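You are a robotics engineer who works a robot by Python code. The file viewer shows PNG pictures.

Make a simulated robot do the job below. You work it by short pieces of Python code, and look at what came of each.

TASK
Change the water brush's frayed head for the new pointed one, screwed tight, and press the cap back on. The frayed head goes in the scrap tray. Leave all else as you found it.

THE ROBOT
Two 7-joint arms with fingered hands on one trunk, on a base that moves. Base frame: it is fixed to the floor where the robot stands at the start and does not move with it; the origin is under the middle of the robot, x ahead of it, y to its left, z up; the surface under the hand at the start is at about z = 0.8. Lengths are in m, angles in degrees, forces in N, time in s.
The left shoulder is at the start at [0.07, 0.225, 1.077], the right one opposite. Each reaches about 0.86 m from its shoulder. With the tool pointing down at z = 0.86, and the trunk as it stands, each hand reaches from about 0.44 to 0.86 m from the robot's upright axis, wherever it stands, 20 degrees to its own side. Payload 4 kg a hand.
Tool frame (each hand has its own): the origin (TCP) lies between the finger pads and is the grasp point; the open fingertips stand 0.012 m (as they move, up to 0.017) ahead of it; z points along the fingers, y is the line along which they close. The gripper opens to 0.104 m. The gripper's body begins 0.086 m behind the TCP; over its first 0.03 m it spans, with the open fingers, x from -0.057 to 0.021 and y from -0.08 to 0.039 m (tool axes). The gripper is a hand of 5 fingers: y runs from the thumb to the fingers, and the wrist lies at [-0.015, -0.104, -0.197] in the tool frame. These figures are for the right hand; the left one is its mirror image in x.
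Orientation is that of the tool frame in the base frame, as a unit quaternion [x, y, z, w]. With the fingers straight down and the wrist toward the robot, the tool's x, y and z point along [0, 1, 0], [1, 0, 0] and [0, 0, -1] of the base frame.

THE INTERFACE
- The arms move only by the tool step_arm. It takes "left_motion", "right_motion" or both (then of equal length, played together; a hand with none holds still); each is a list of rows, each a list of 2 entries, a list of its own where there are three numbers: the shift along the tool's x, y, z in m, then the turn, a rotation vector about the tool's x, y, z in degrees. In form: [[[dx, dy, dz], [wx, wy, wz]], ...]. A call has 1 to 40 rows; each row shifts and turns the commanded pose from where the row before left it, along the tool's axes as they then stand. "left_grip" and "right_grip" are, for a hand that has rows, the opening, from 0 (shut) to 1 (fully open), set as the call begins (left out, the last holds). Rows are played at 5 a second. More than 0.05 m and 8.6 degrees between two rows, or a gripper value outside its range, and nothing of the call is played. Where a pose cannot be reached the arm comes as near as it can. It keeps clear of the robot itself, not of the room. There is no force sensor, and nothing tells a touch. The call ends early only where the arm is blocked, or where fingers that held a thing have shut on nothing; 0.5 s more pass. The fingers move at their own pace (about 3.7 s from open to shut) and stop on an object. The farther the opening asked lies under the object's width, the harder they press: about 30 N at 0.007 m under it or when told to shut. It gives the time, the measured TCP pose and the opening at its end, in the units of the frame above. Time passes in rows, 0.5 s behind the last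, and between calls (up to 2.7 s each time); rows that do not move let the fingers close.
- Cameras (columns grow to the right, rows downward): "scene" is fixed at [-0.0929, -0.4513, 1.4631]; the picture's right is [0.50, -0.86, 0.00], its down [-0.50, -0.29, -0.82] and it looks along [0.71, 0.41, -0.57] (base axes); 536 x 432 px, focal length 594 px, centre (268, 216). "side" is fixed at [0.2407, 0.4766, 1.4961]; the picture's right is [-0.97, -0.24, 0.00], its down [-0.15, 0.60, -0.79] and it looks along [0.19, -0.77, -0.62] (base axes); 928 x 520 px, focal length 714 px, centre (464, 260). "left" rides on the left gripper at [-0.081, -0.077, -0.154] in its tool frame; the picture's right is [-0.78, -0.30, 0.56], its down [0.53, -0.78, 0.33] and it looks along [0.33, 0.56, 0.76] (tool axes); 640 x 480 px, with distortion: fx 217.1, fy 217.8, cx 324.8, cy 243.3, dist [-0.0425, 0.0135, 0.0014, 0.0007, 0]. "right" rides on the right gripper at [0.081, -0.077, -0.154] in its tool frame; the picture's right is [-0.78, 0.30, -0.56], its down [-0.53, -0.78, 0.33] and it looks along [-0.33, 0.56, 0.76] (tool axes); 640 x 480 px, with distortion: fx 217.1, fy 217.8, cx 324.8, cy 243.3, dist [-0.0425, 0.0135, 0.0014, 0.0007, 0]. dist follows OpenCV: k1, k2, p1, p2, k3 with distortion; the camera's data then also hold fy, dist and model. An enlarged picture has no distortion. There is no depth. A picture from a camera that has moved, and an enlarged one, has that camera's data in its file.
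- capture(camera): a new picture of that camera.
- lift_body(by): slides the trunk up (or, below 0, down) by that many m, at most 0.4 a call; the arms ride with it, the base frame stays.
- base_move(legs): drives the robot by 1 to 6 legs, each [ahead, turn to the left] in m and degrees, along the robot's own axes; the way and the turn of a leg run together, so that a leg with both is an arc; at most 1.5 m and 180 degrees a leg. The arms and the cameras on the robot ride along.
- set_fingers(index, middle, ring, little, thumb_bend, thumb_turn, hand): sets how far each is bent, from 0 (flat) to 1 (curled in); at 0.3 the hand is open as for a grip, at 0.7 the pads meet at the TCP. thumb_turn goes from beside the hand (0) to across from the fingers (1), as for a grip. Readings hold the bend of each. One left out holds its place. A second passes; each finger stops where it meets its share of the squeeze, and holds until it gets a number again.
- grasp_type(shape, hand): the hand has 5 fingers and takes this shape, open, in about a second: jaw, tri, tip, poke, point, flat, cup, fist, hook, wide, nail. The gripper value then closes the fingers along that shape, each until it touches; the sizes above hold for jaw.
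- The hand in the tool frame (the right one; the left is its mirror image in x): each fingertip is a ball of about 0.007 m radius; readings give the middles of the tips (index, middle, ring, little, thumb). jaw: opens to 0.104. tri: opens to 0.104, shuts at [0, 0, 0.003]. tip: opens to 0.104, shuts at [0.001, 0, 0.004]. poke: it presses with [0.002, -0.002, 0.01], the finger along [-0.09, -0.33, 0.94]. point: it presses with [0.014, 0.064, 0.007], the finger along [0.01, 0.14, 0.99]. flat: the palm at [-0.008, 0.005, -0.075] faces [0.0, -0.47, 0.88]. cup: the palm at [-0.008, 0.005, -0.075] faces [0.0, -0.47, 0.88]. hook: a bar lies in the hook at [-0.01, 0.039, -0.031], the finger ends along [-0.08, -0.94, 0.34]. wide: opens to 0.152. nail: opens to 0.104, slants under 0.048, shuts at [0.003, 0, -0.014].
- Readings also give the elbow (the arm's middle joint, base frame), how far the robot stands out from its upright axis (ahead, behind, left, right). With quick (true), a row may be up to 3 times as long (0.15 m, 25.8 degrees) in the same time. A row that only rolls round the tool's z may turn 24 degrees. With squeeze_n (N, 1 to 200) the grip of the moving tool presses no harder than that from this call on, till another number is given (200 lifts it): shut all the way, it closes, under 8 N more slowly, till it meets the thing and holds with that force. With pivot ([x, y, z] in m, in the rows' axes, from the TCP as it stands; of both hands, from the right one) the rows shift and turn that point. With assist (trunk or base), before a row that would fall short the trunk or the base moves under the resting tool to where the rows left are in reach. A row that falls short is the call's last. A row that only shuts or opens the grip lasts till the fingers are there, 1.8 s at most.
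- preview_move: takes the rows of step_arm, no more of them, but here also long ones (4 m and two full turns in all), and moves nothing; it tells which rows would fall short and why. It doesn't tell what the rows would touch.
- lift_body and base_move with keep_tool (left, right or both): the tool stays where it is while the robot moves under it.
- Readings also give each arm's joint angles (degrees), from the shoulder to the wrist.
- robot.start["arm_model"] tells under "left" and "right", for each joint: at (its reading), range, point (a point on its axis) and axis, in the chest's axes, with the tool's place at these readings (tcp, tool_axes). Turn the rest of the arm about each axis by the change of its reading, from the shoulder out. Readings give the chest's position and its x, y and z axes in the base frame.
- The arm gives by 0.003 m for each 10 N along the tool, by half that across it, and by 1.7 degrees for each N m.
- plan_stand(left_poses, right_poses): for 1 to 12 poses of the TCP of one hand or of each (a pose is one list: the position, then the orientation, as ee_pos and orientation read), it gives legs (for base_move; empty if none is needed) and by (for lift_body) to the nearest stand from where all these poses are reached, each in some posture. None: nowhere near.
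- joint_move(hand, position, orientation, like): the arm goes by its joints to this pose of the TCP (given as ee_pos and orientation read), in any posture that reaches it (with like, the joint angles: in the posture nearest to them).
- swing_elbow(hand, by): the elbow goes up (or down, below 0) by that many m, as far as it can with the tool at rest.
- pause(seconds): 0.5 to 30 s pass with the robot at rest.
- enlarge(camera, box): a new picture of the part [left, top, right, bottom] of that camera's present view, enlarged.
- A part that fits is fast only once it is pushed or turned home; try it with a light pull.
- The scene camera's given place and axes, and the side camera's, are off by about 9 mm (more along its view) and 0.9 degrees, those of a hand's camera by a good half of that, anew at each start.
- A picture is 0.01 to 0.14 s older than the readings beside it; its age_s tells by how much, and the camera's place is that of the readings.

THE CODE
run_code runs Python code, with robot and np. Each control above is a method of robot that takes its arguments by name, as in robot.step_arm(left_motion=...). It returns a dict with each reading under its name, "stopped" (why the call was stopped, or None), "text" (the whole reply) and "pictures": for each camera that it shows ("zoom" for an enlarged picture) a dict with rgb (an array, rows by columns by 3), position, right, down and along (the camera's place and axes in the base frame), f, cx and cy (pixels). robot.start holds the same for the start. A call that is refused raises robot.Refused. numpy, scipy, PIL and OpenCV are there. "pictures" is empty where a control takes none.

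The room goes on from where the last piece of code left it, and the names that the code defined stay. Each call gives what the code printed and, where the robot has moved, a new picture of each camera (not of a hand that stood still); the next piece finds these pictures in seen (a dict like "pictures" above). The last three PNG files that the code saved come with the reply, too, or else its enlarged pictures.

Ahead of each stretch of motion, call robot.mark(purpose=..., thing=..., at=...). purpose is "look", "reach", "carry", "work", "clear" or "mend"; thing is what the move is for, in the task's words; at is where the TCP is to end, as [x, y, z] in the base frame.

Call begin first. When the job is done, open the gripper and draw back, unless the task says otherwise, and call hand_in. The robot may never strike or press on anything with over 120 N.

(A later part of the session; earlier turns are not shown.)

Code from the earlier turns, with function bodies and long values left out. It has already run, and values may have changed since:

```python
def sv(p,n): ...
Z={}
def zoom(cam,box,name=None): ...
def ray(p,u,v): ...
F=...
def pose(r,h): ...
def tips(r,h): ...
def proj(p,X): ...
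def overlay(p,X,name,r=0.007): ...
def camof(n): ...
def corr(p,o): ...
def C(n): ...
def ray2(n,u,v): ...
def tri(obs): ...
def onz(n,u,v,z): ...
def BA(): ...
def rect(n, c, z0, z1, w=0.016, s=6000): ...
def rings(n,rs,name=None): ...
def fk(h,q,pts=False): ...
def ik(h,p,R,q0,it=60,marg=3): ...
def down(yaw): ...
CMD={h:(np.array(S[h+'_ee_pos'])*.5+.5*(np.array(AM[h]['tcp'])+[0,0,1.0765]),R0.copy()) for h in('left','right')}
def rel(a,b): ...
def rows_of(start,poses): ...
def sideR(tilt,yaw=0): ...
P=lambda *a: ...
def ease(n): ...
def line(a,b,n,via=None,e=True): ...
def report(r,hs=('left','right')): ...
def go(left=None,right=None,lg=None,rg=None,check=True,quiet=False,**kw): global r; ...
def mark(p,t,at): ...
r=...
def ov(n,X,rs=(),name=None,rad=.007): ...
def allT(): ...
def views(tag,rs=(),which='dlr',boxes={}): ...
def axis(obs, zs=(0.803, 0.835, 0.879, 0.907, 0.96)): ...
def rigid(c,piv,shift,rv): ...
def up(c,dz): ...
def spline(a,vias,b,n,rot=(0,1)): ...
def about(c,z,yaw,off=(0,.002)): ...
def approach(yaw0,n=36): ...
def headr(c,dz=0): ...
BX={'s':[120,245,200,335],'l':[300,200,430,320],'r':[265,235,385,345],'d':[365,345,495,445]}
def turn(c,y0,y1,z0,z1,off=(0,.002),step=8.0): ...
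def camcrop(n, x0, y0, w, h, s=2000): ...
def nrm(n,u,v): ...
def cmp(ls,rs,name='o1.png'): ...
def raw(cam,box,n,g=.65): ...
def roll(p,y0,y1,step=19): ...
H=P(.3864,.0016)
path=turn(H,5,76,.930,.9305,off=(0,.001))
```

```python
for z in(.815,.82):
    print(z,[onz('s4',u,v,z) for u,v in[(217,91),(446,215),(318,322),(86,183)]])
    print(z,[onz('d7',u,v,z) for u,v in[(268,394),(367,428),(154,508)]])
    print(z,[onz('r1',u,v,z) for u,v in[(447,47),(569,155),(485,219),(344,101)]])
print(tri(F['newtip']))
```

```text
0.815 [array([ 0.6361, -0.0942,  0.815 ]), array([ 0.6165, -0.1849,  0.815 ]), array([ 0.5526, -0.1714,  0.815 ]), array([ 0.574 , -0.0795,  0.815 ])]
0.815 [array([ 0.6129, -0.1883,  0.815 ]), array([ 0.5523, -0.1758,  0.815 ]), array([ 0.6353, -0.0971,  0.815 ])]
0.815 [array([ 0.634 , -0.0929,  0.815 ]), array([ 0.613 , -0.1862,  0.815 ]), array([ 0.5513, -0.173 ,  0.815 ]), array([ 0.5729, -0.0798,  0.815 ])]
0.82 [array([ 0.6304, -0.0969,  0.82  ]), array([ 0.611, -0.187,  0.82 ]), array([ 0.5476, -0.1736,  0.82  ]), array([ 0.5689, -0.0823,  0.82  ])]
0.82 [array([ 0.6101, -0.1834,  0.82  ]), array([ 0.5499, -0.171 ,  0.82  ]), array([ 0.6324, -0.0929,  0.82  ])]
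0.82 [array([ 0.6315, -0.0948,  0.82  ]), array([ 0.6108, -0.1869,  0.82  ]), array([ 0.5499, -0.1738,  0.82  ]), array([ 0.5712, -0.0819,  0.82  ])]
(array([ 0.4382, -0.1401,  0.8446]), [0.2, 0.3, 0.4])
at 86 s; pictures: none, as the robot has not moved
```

```python
TR_=P(.592,-.134);NH=P(.4382,-.1401)
c=CMD['right']
for y in(70,60,50,40):
    t=(P(*TR_,.8195),down(y))
    path=spline(c,[c[0]+P(0,0,.02),c[0]+P(0,0,.035),P(*TR_,.92),P(*TR_,.86)],t,16,rot=(.1,.6))
    print(y,robot.preview_move(right_motion=rows_of(c,path))['text'][:200])
for y in(70,60,50):
    print(y,robot.preview_move(right_motion=rows_of(c,path+[(P(*NH,.88),down(y)),(P(*NH,.813),down(y))]))['text'][:200])
print(np.array([p[0] for p in path]))
```

```text
70 right hand would fall short: row 5, 6, 7, 8, 9, 10, 11, 12 (row 5: joint 7 at its end (1 is at the shoulder); short by 0.024 m and 0.0 degrees; another posture of the arm reaches the last pose; with a
60 right hand would fall short: row 6, 7, 8, 9, 10, 11, 12 (row 6: joint 7 at its end (1 is at the shoulder); short by 0.013 m and 1.0 degrees; another posture of the arm reaches the last pose; with assi
50 right hand would fall short: row 10, 11, 12 (row 10: joint 7 at its end (1 is at the shoulder); short by 0.005 m and 0.0 degrees; another posture of the arm reaches the last pose; with assist the robo
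40 every row is in reach
right fingertips at the last pose, as now bent (base frame): [[0.59, -0.122, 0.815], [0.603, -0.135, 0.816], [0.603, -0.155, 0.885], [0.61, -0.165, 0.891], [0.583, -0.142, 0.817]
70 right hand would fall short: row 17, 18 (row 17: joint 7 at its end (1 is at the shoulder); short by 0.092 m and 17.0 degrees; another posture of the arm reaches the last pose; with assist the robot l
60 right hand would fall short: row 17 (row 17: joint 7 at its end (1 is at the shoulder); short by 0.015 m and 2.0 degrees; another posture of the arm reaches the last pose; with assist the robot looks 
50 every row is in reach
right fingertips at the last pose, as now bent (base frame): [[0.434, -0.129, 0.809], [0.449, -0.139, 0.81], [0.453, -0.159, 0.879], [0.462, -0.168, 0.885], [0.43, -0.149, 0.811]
[[ 0.3862  0.0006  0.9392]
 [ 0.3862  0.0006  0.9535]
 [ 0.3978 -0.007   0.9596]
 [ 0.417  -0.0195  0.9571]
 [ 0.4387 -0.0337  0.9533]
 [ 0.4623 -0.0492  0.9485]
 [ 0.4872 -0.0655  0.9432]
 [ 0.5127 -0.0821  0.9371]
 [ 0.5379 -0.0986  0.9297]
 [ 0.5619 -0.1143  0.9203]
 [ 0.5831 -0.1281  0.9071]
 [ 0.592  -0.134   0.8846]
 [ 0.592  -0.134   0.8616]
 [ 0.592  -0.134   0.8425]
 [ 0.592  -0.134   0.8282]
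 [ 0.592  -0.134   0.8195]]
at 86 s; pictures: scene, side
```

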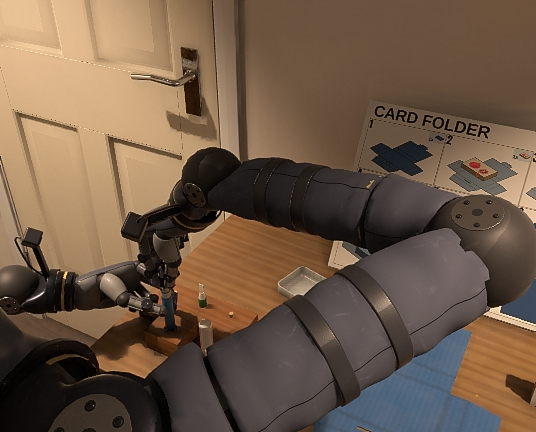

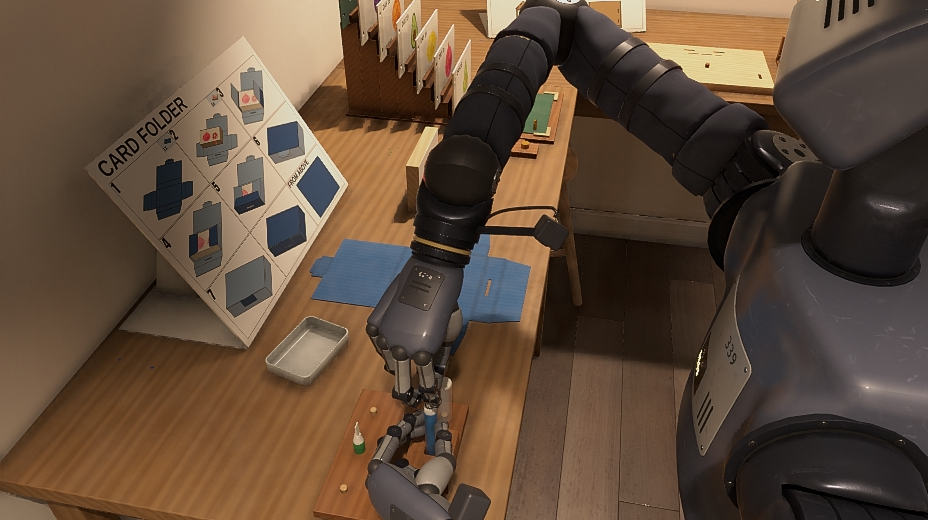

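```python
t=(P(*TR_,.819),down(38))
path=spline(c,[c[0]+P(0,0,.02),c[0]+P(0,0,.035),P(*TR_,.92),P(*TR_,.86)],t,16,rot=(.1,.6))
mark('carry','frayed head, to the scrap tray',t[0])
go(right=path)
raw('side',[250,290,390,400],'d34');raw('right',[255,230,395,350],'r34');raw('left',[340,235,420,300],'l34')
Z['d34b']=robot.enlarge(camera='side',box=[375,375,485,445])['pictures']['zoom'];Z['s34b']=robot.enlarge(camera='scene',box=[130,265,210,335])['pictures']['zoom']
```

```text
t 89.4 stopped None chest [-0.0001, 0.0004, 1.0767]
right pos [ 0.5905 -0.1341  0.8191] d_cmd mm [-1.5 -0.1  0.1] dR [-0.15 -0.05  0.3 ] open 0.0017
   tips [9.9 6.9 6.1] [-9.2  8.2  4.1] [  0.4 -10.8   3.4] q [100.0, 42.1, -114.6, 97.7, -99.9, 36.5, -155.8]
at 89 s; pictures: scene, right, side, d34.png, r34.png, l34.png
```

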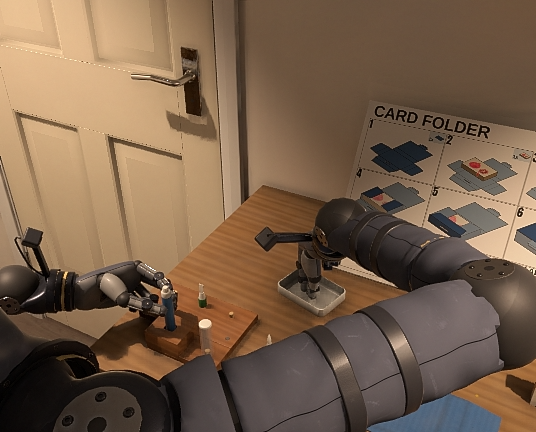

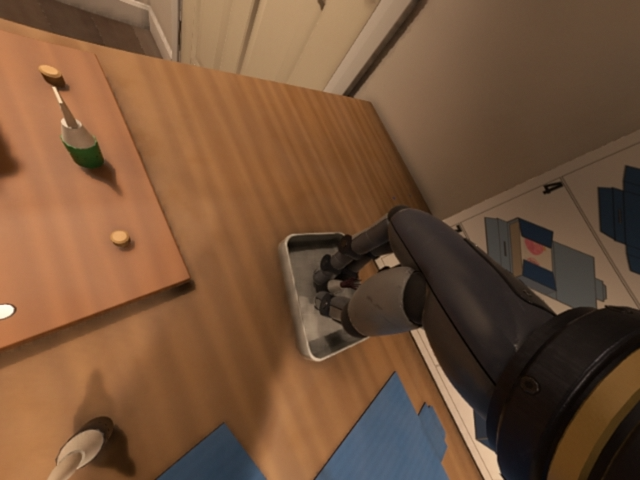

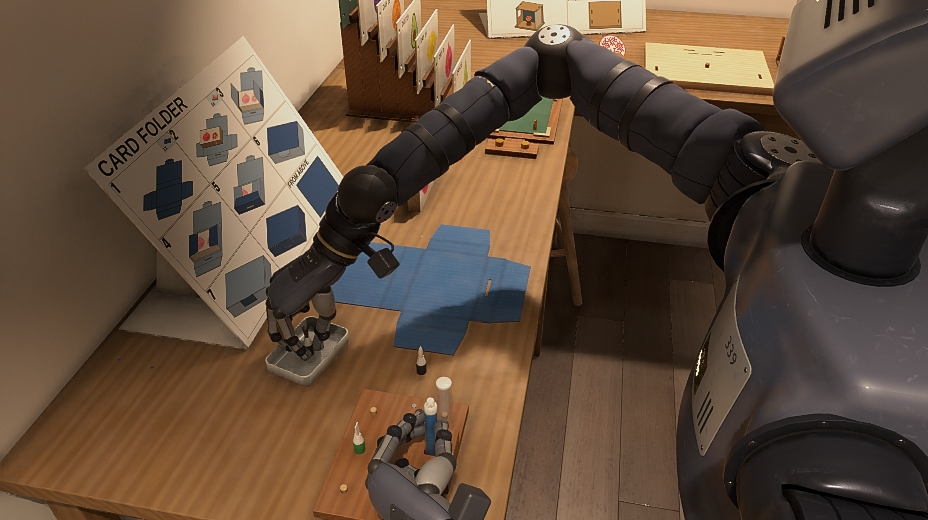

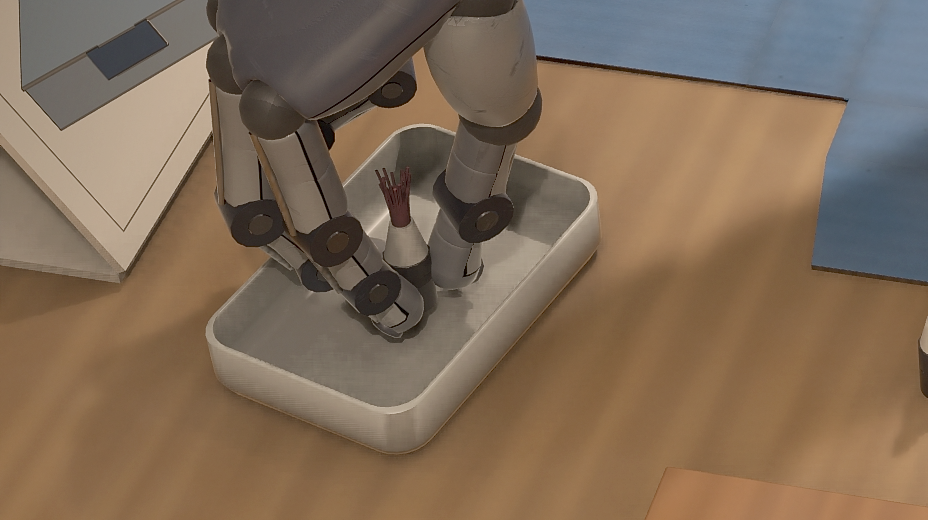

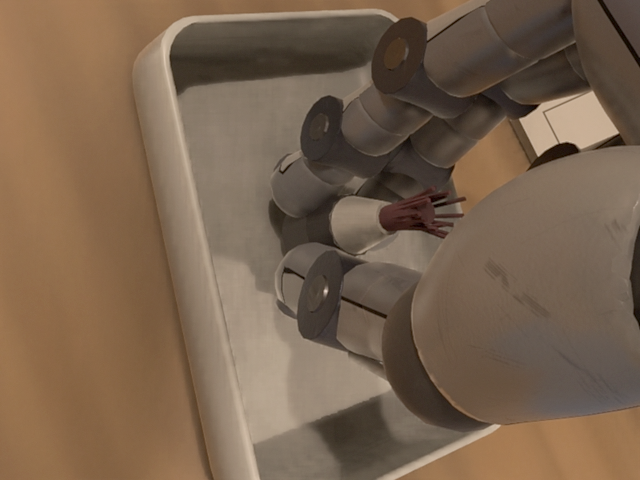

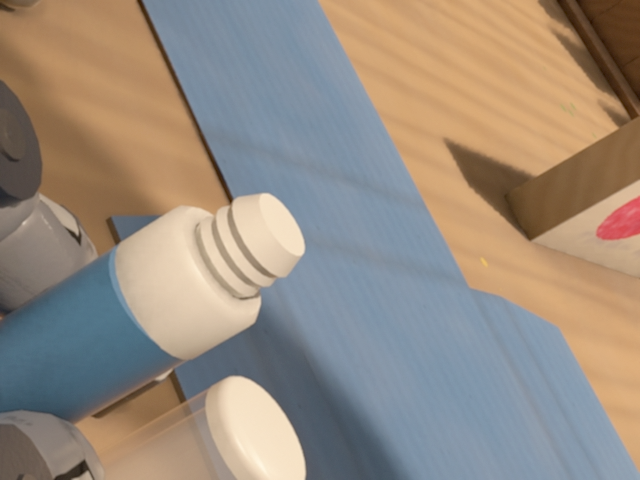

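```python
t=up(CMD['right'],-.002)
go(right=[t],quiet=True)
mark('clear','frayed head',t[0]+P(0,0,.05))
go(right=[t],rg=.2,check=False,quiet=True)
c=CMD['right'];t=about(NH,.8138,15,(0,.0012))
path=spline(c,[c[0]+P(0,0,.035),c[0]+P(0,0,.07),t[0]+P(0,0,.075),t[0]+P(0,0,.035)],t,18,rot=(.3,.7))
print(np.array([p[0] for p in path]))
mark('reach','new pointed head',t[0])
go(right=path)
def nhr(c,z=.7995): return [(c,z,.0065),(c,z+.017,.0065),(c,z+.028,.003),(c,z+.0455,.0003)]
raw('side',[250,290,390,400],'d35t')
views('35',nhr(NH),'dr',{'d':[365,325,480,395],'r':[275,245,385,335]})
```

```text
[[ 0.592  -0.134   0.8227]
 [ 0.592  -0.134   0.8318]
 [ 0.592  -0.134   0.8438]
 [ 0.592  -0.134   0.8584]
 [ 0.59   -0.1341  0.8747]
 [ 0.5737 -0.1348  0.8826]
 [ 0.5542 -0.1356  0.8858]
 [ 0.5337 -0.1364  0.8874]
 [ 0.5128 -0.1373  0.8879]
 [ 0.4918 -0.1381  0.8877]
 [ 0.4713 -0.139   0.8862]
 [ 0.452  -0.1398  0.8823]
 [ 0.4376 -0.1404  0.8719]
 [ 0.437  -0.1404  0.8552]
 [ 0.437  -0.1404  0.8406]
 [ 0.437  -0.1404  0.8286]
 [ 0.437  -0.1404  0.8195]
 [ 0.437  -0.1404  0.8138]]
t 95.6 stopped None chest [-0.0004, -0.0, 1.0776]
right pos [ 0.4366 -0.1384  0.8147] d_cmd mm [-0.4  2.   0.9] dR [0.07 0.09 0.11] open 0.0194
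   tips [ 9.1 18.   4.6] [-9.2 18.2  3.3] [  0.1 -18.9   3.2] q [101.5, 51.0, -117.9, 135.4, -137.6, 62.7, -95.3]
at 96 s; pictures: scene, right, side, d35t.png, o_d35.png, o_r35.png
```

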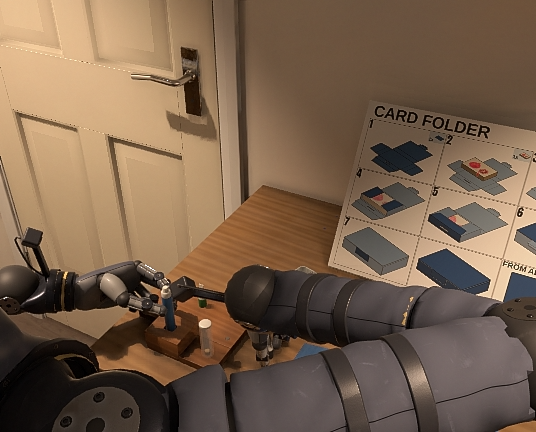

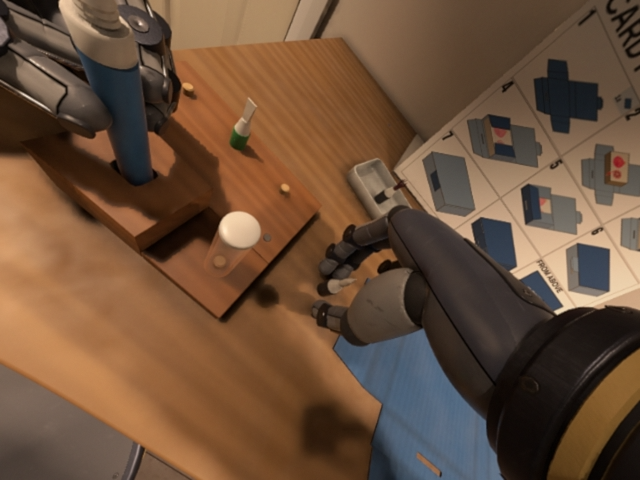

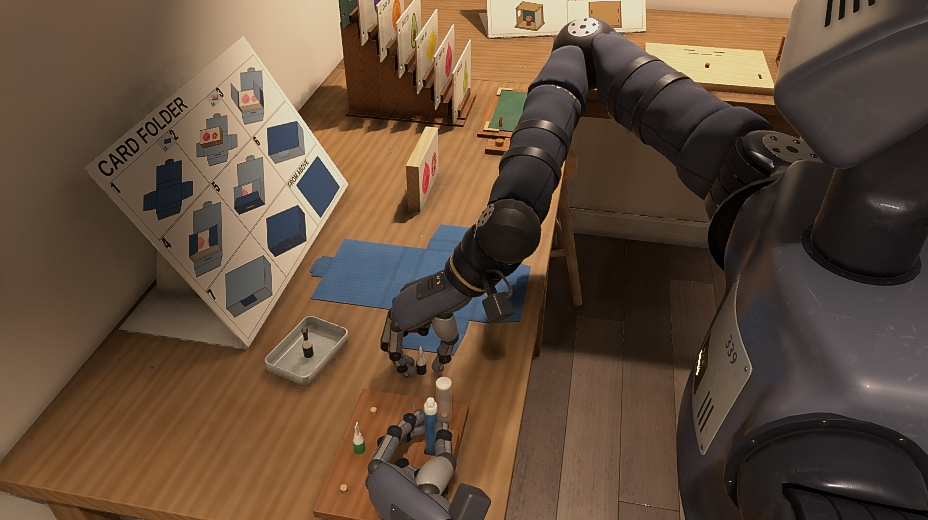

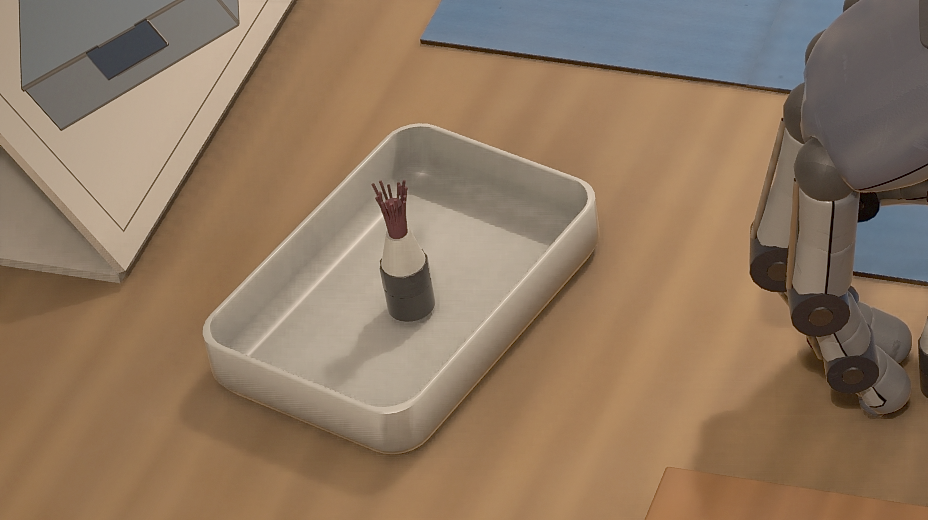

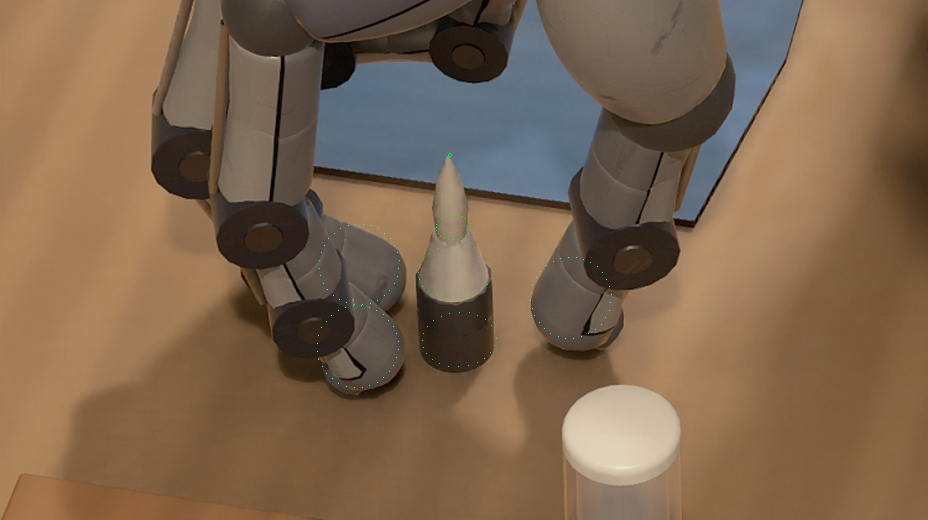

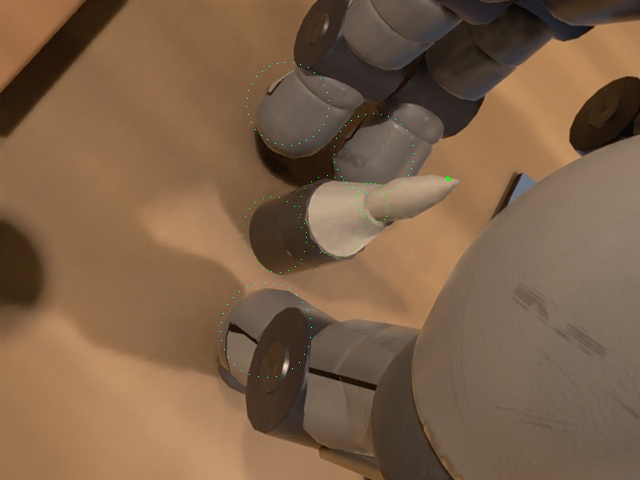

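```python
c=CMD['right'];t=(c[0]+c[1]@P(-.0017,.0002,0),c[1])
mark('reach','new pointed head',t[0])
go(right=[t],quiet=True)
go(right=[t]*2,rg=0,squeeze_n=5,check=False)
views('36',nhr(NH),'dr',{'d':[365,325,480,395],'r':[275,245,385,335]})
```

```text
t 97.5 stopped None chest [-0.0003, 0.0001, 1.0775]
right pos [ 0.4361 -0.14    0.813 ] d_cmd mm [-1.6  2.  -0.8] dR [0.07 0.09 0.11] open 0.0052
   tips [8.9 8.6 3.6] [-8.  10.7  4.2] [  0.  -12.5   3.2] q [101.6, 51.3, -118.0, 135.2, -137.5, 62.4, -95.8]
at 98 s; pictures: scene, right, side, o_d36.png, o_r36.png
```

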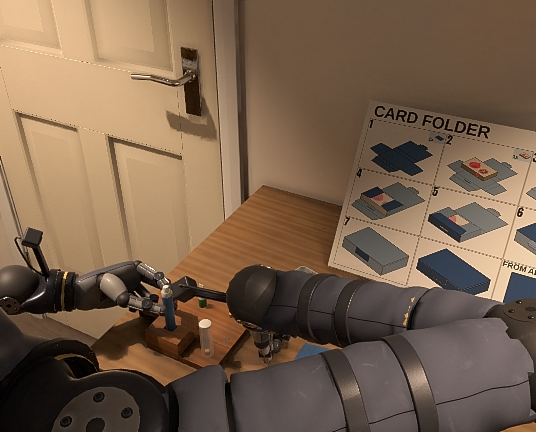

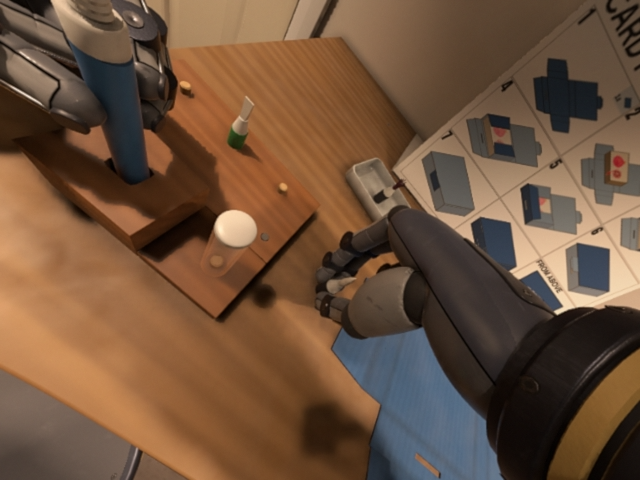

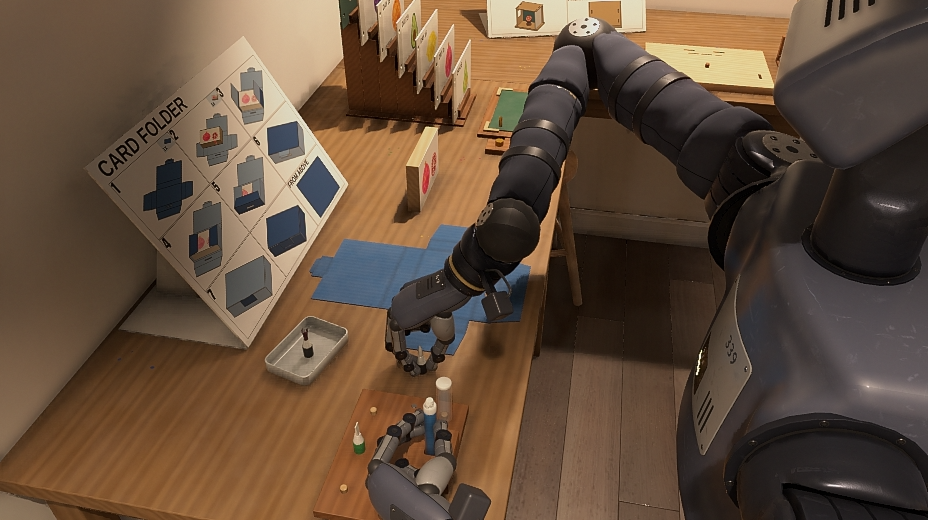

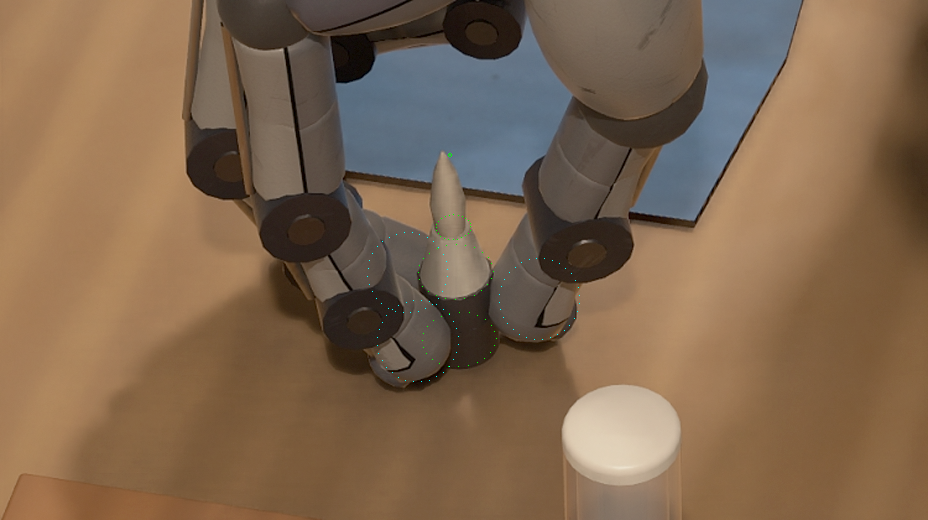

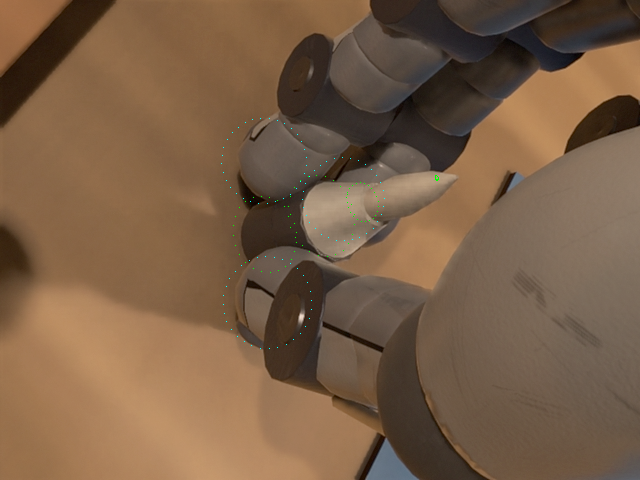

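```python
c=CMD['right'];t=about(H,.934,15,(0,.0012))
path=spline(c,[c[0]+P(0,0,.05),P(*c[0][:2],.955),P(*t[0][:2],.96),P(*t[0][:2],.945)],t,18)
mark('carry','new pointed head, to the barrel',t[0])
go(right=path);report(r,['left'])
BX2={'d':[380,355,480,420],'l':[340,215,440,300],'s':[130,250,200,315],'r':[285,255,375,325]}
def raws(tag,which='dls',BX2=BX2):
    for w in which: raw({'d':'side','l':'left','s':'scene','r':'right'}[w],BX2[w],w+tag,.8)
raws('37','rdls')
```

```text
t 101.5 stopped None chest [0.0012, 0.0007, 1.0758]
right pos [0.3857 0.0032 0.9345] d_cmd mm [0.5 1.9 0.5] dR [0.07 0.09 0.11] open 0.0038
   tips [8.9 8.6 3.6] [-8.8  8.8  4.4] [  0.  -10.6   2.7] q [119.1, 21.8, -102.9, 133.1, -108.9, 74.9, -78.4]
t 101.5 stopped None chest [0.0012, 0.0007, 1.0758]
left pos [0.3879 0.0072 0.8794] d_cmd mm [-0.7  0.5  1. ] dR [ 0.37 -0.16 -0.13] open 0.0055
   tips [-8.5  7.6  4.3] [9.1 9.8 5. ] [  0.1 -12.8   2.5] q [2.3, 42.5, -34.3, 135.5, 35.7, -25.2, 88.1]
at 102 s; pictures: scene, right, side, d37.png, l37.png, s37.png
```

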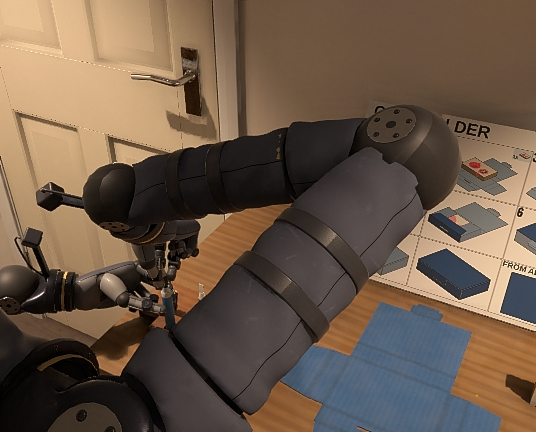

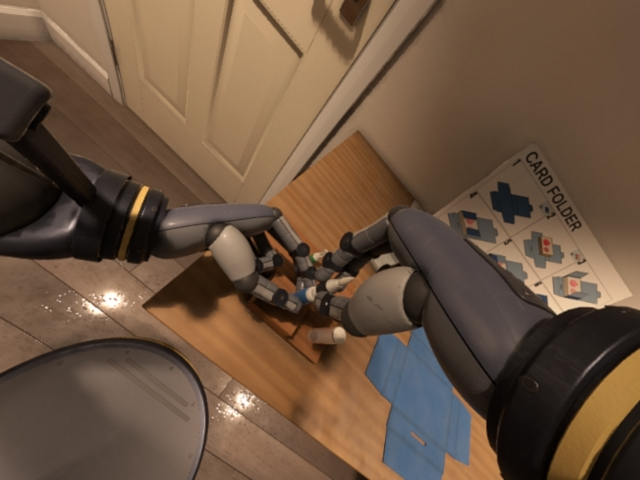

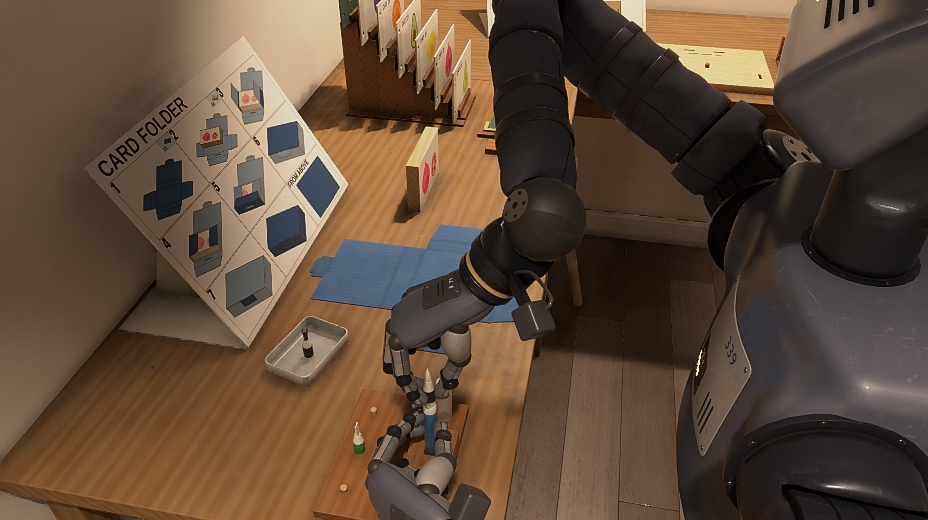

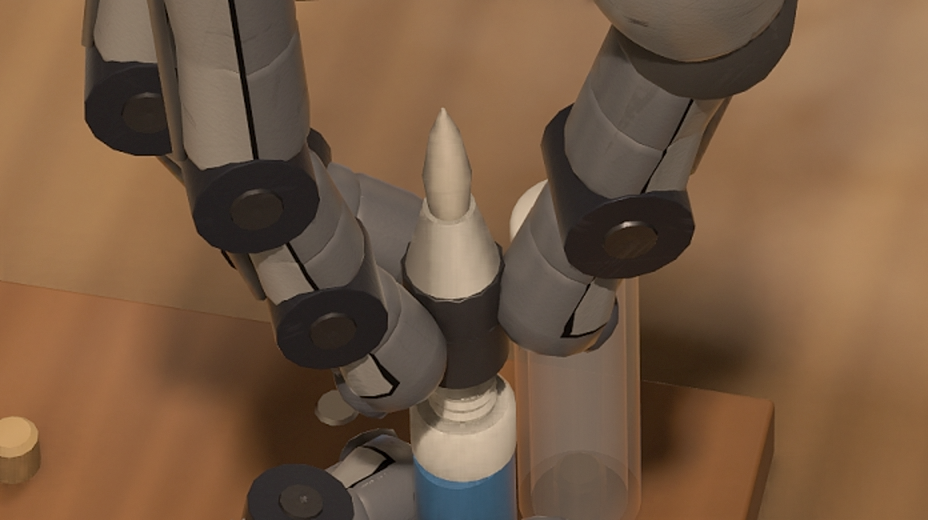

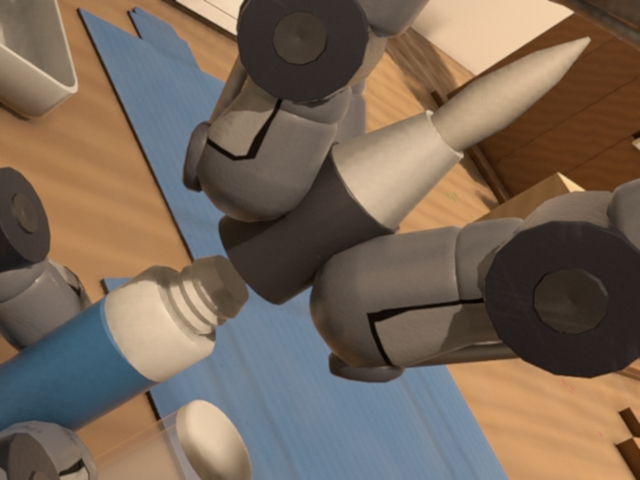

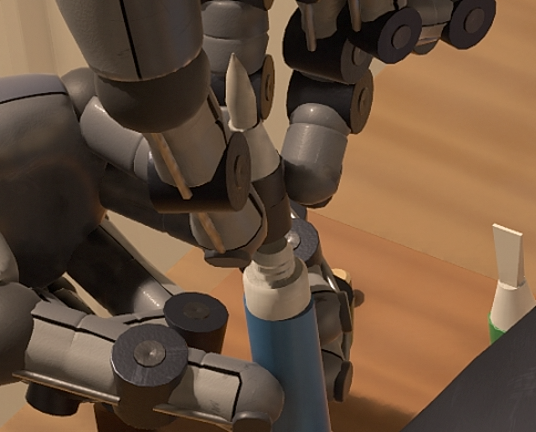

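```python
for nm,o in dict(tip=[('d37',443,107),('l37',590,38),('s37',233,53)],cone=[('d37',448,207),('l37',445,133),('s37',245,124)],colltop=[('d37',453,258),('l37',362,188)],neckb=[('l37',131,339),('d37',465,447),('s37',278,298)]).items():
    print(nm,tri(o),tri([a for a in o if a[0][0]!='l']) if len(o)>2 else '')
for n in('r37','d34b','s34b'): sv(Z[n],'x'+n+'.png')
```

```text
tip (array([0.3857, 0.0043, 0.9659]), [0.2, 0.3, 0.3]) (array([0.3855, 0.0042, 0.9658]), [0.2, 0.2])
cone (array([0.3856, 0.0037, 0.9473]), [0.1, 0.6, 0.5]) (array([0.3856, 0.0036, 0.9469]), [0.1, 0.1])
colltop (array([0.386 , 0.0024, 0.936 ]), [0.3, 0.3]) 
neckb (array([0.3858, 0.0015, 0.8984]), [0.3, 0.4, 0.3]) (array([0.3857, 0.0014, 0.8986]), [0.3, 0.3])
at 102 s; pictures: xr37.png, xd34b.png, xs34b.png
```

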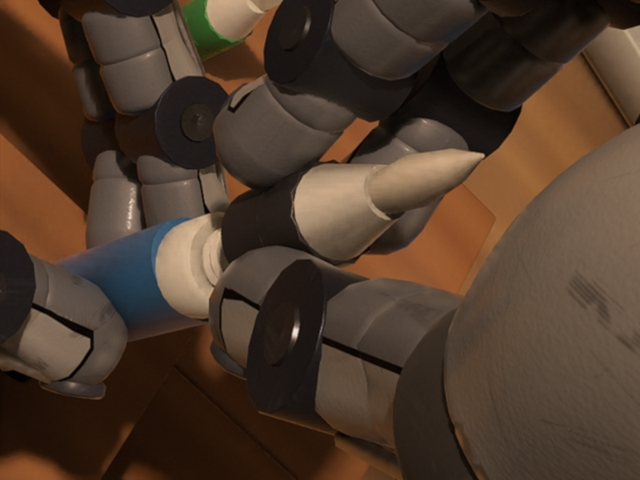

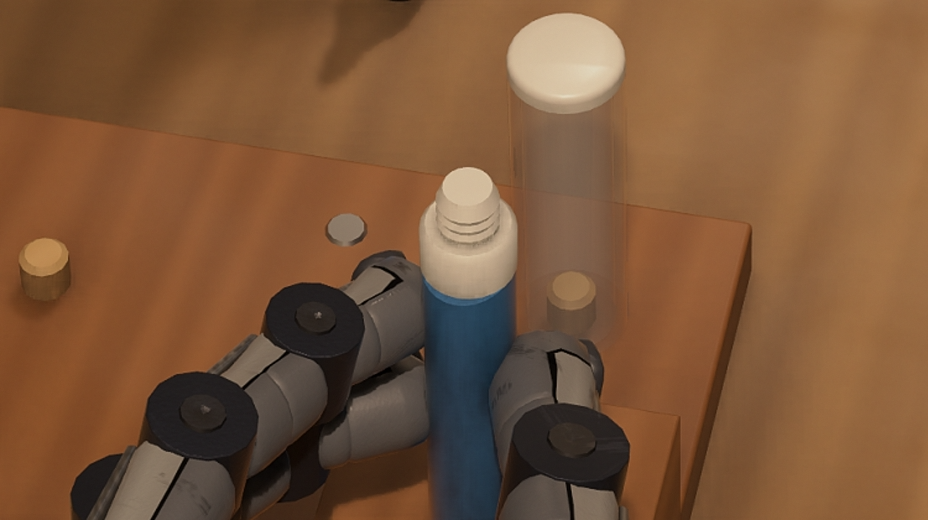

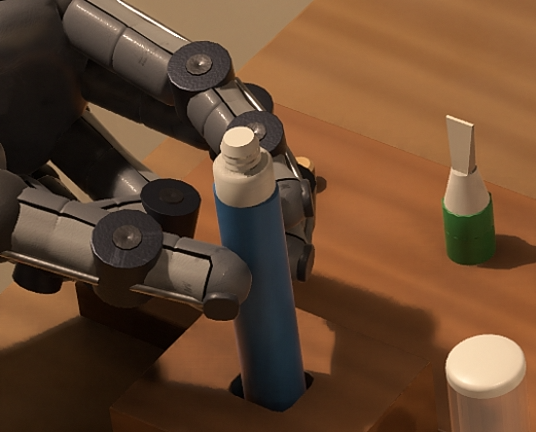

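```python
print('stub top',tri([('d34b',467.5,186),('s34b',238.5,137)]),tri([('d34b',467.5,186),('s34b',238.5,137),('l34',283,225)]))
xb=axis([('d34b',467.5,186),('d34b',468.5,250),('d34b',470,310),('s34b',238.5,137),('s34b',245,180),('s34b',250,215),('s34b',273,380),('l34',283,225),('l34',147,303),('l34',50,356)],zs=(.835,.9,.914))
xh=axis([('d37',443,107),('l37',590,38),('s37',233,53),('d37',448,207),('l37',445,133),('s37',245,124),('d37',453,258),('l37',362,188),('l37',249,260)],zs=(.92,.93,.966))
rings('s37',[(xh[:2]+xh[2:]*(z-.9),z,rr) for z,rr in[(.9203,.0065),(.9373,.0065),(.9478,.003)]],'o1.png');
rings('r37',[(xh[:2]+xh[2:]*(z-.9),z,rr) for z,rr in[(.9203,.0065),(.9373,.0065),(.9478,.003),(.9658,.0002)]]+[(xb[:2],.899,.007)],'o2.png');
rings('d37',[(xh[:2]+xh[2:]*(z-.9),z,rr) for z,rr in[(.9203,.0065),(.9373,.0065),(.9478,.003),(.9658,.0002)]]+[(xb[:2],.899,.007)],'o3.png');
```

```text
stub top (array([0.3847, 0.0006, 0.9146]), [0.1, 0.1]) (array([0.3848, 0.0006, 0.9148]), [0.0, 0.3, 0.3])
lean deg [-1.6391 -1.0427] res [-0.05 -0.27 -0.57  0.02 -0.08 -0.08  0.    0.18  0.2   0.46]
  z 0.835 [0.3871 0.0022]
  z 0.9 [0.3852 0.001 ]
  z 0.914 [0.3848 0.0008]
lean deg [-0.0438  1.6779] res [-0.15  0.23  0.   -0.1   0.15 -0.08 -0.38  0.04  0.17]
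  z 0.92 [0.3857 0.0032]
  z 0.93 [0.3857 0.0035]
  z 0.966 [0.3857 0.0045]
at 102 s; pictures: o1.png, o2.png, o3.png
```

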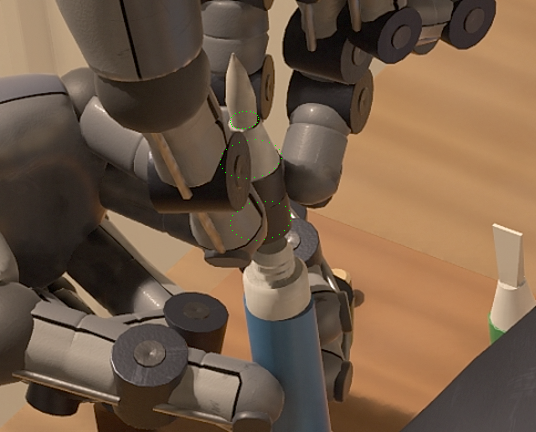

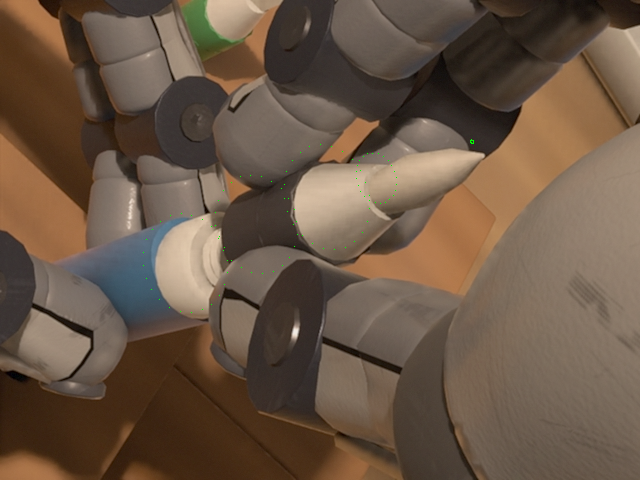

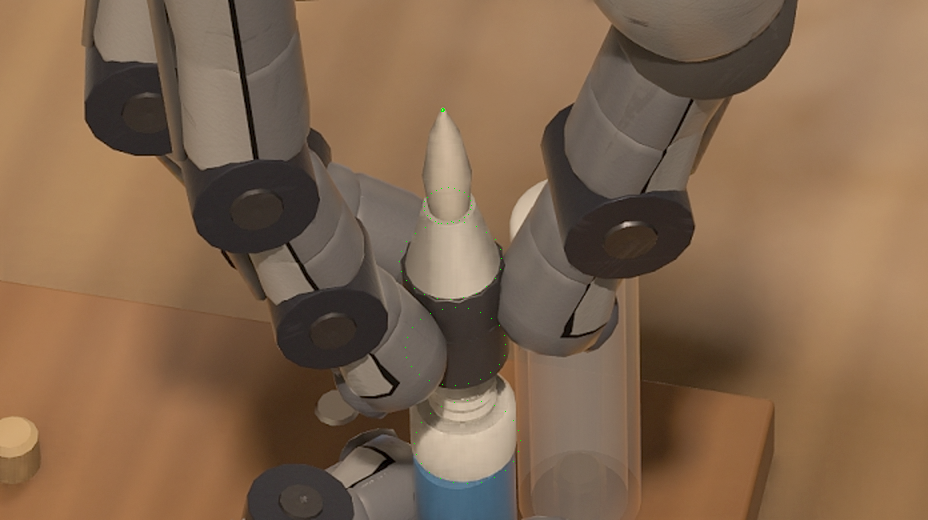

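```python
tl=rigid(CMD['left'],P(.3857,.0014,.9),P(0,0,0),P(-.9,1.5,0))
tr=rigid(CMD['right'],P(.3857,.0032,.9203),P(0,-.0018,-.004),P(1.7,0,0))
mark('carry','new pointed head, onto the stub',tr[0]-P(0,0,.006))
go(left=line(CMD['left'],tl,3),right=line(CMD['right'],tr,3))
raws('38','rdls')
```

```text
t 102.6 stopped None chest [0.0011, 0.0005, 1.0758]
left pos [0.3877 0.0075 0.8792] d_cmd mm [-0.3  1.1  0.9] dR [ 0.29  0.   -0.04] open 0.0056
   tips [-8.5  7.6  4.3] [9.1 9.8 5. ] [  0.1 -12.8   2.5] q [2.2, 42.6, -34.1, 135.4, 36.8, -25.3, 88.9]
right pos [0.3844 0.0005 0.9313] d_cmd mm [-0.8  1.4  1.4] dR [-0.05 -0.11  0.11] open 0.0038
   tips [8.9 8.6 3.6] [-8.8  8.8  4.4] [  0.  -10.6   2.7] q [118.4, 23.3, -103.4, 134.6, -111.0, 74.2, -77.3]
at 103 s; pictures: scene, right, side, d38.png, l38.png, s38.png
```

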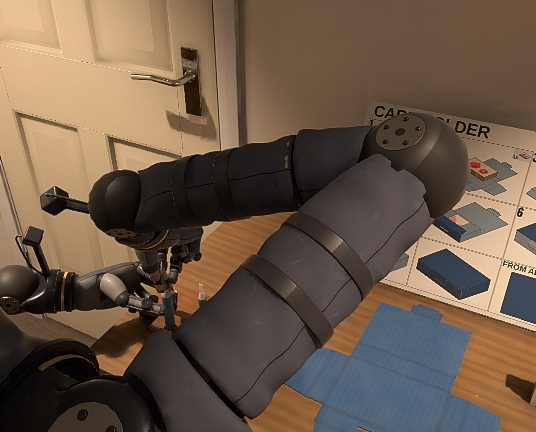

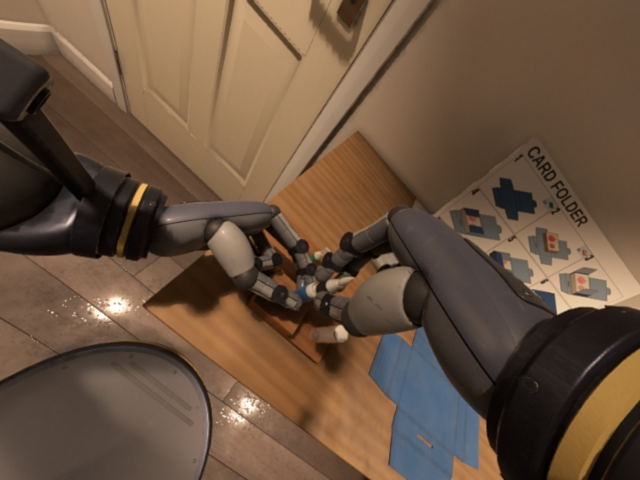

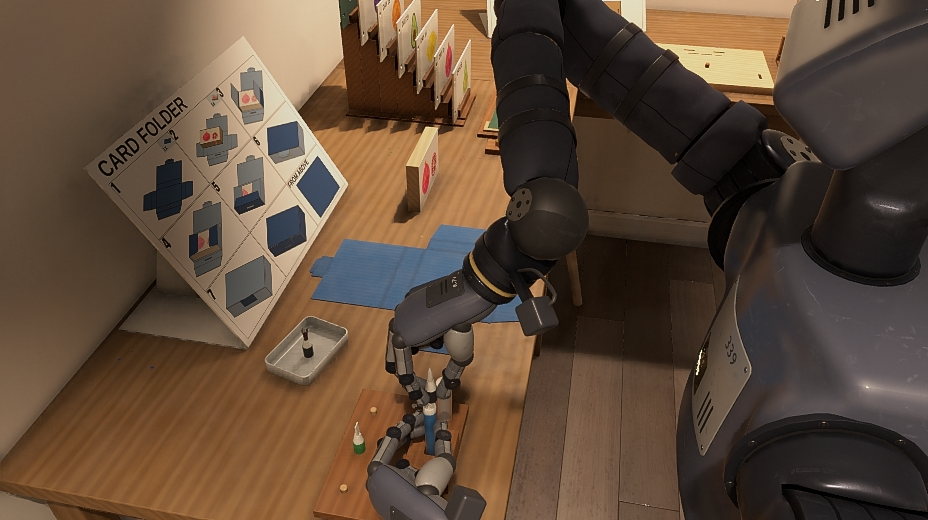

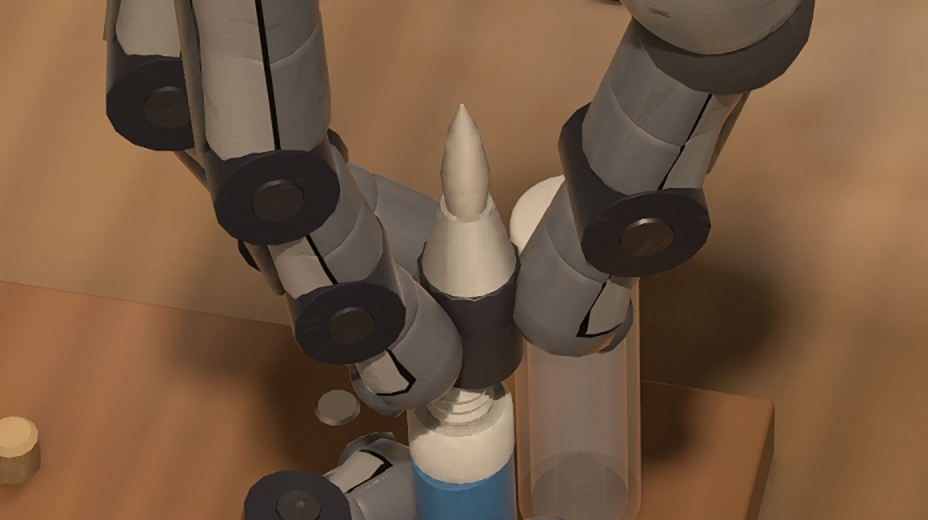

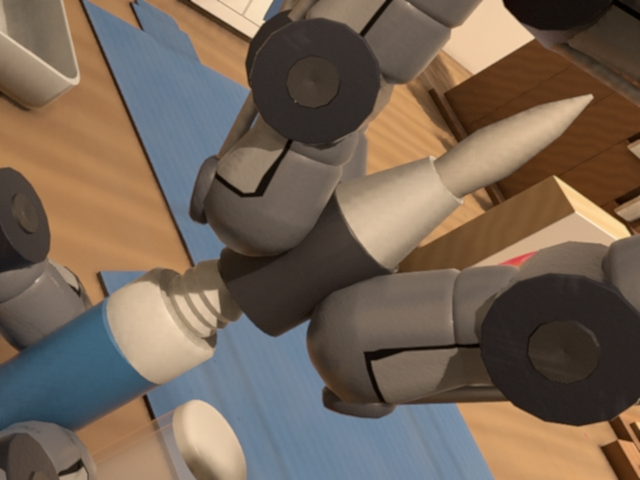

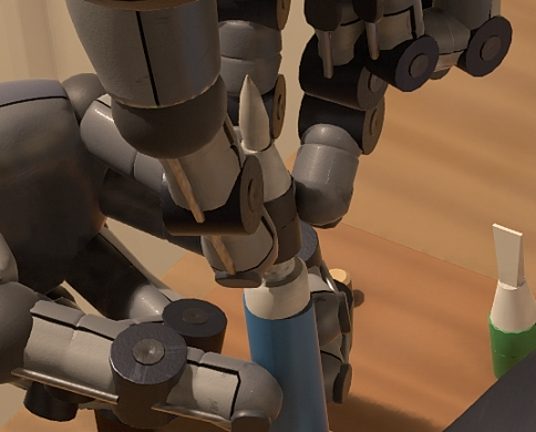

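```python
for nm,o in dict(tip=[('d38',462,103),('l38',593,96),('s38',247,74)],cone=[('d38',465,205),('l38',447,179),('s38',257,144)],neckb=[('l38',133,341),('d38',462,450),('s38',279,299)]).items():
    print(nm,tri(o),tri([a for a in o if a[0][0]!='l']))
xh=axis([('d38',462,103),('l38',593,96),('s38',247,74),('d38',465,205),('l38',447,179),('s38',257,144),('d38',468.5,258),('l38',248,293)],zs=(.917,.963))
xb=axis([('l38',133,341),('d38',462,450),('s38',279,299),('d38',460,407),('l38',183,311),('d38',464.5,505),('s38',292,420),('l38',20,400)],zs=(.9,.9146))
sv(Z['r38'],'o1.png')
```

```text
tip (array([0.3847, 0.0003, 0.9626]), [0.4, 0.6, 0.4]) (array([0.3843, 0.    , 0.9626]), [0.1, 0.1])
cone (array([0.3848, 0.0002, 0.9441]), [0.3, 0.9, 0.6]) (array([ 0.3845, -0.    ,  0.9437]), [0.1, 0.1])
neckb (array([0.3864, 0.0016, 0.8981]), [0.6, 0.6, 0.2]) (array([0.3861, 0.0015, 0.898 ]), [0.3, 0.3])
lean deg [-0.2529 -0.1175] res [-0.42  0.56 -0.02 -0.39  0.5  -0.14 -0.62  0.31]
  z 0.917 [0.3849 0.0006]
  z 0.963 [0.3847 0.0005]
lean deg [-0.9089 -1.7712] res [ 0.47 -0.69 -0.26 -0.46  0.82 -0.98 -0.02  0.72]
  z 0.9 [0.3864 0.0018]
  z 0.9146 [0.3862 0.0013]
at 103 s; pictures: o1.png
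```

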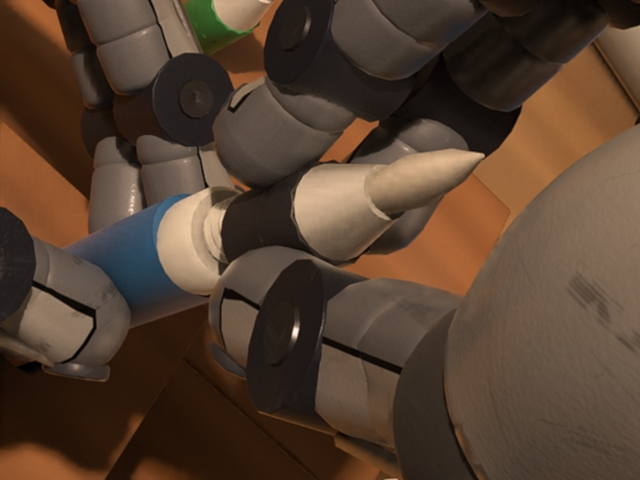

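```python
c=CMD['right'];t1=(c[0]+P(.0015,.0012,-.001),c[1]);t2=up(t1,-.0065)
mark('carry','new pointed head, onto the stub',t2[0])
go(right=[t1]+line(t1,t2,5));report(r,['left'])
raws('39','rdls')
```

```text
t 104.2 stopped None chest [0.0008, 0.0007, 1.0755]
right pos [0.3849 0.0023 0.9251] d_cmd mm [-1.8  2.   2.7] dR [-0.03 -0.27  0.2 ] open 0.006
   tips [8.9 8.6 3.6] [-8.8  8.8  4.4] [  0.  -10.6   2.7] q [118.3, 22.6, -104.5, 134.3, -112.1, 73.4, -76.6]
t 104.2 stopped None chest [0.0008, 0.0007, 1.0755]
left pos [0.3877 0.0077 0.8792] d_cmd mm [-0.3  1.3  0.9] dR [ 0.41 -0.11 -0.05] open 0.0056
   tips [-9.   9.1  4.6] [8.7 9.3 5.5] [  0.1 -12.8   2.5] q [2.3, 42.6, -34.1, 135.5, 36.8, -25.4, 89.0]
at 104 s; pictures: scene, right, side, d39.png, l39.png, s39.png
```

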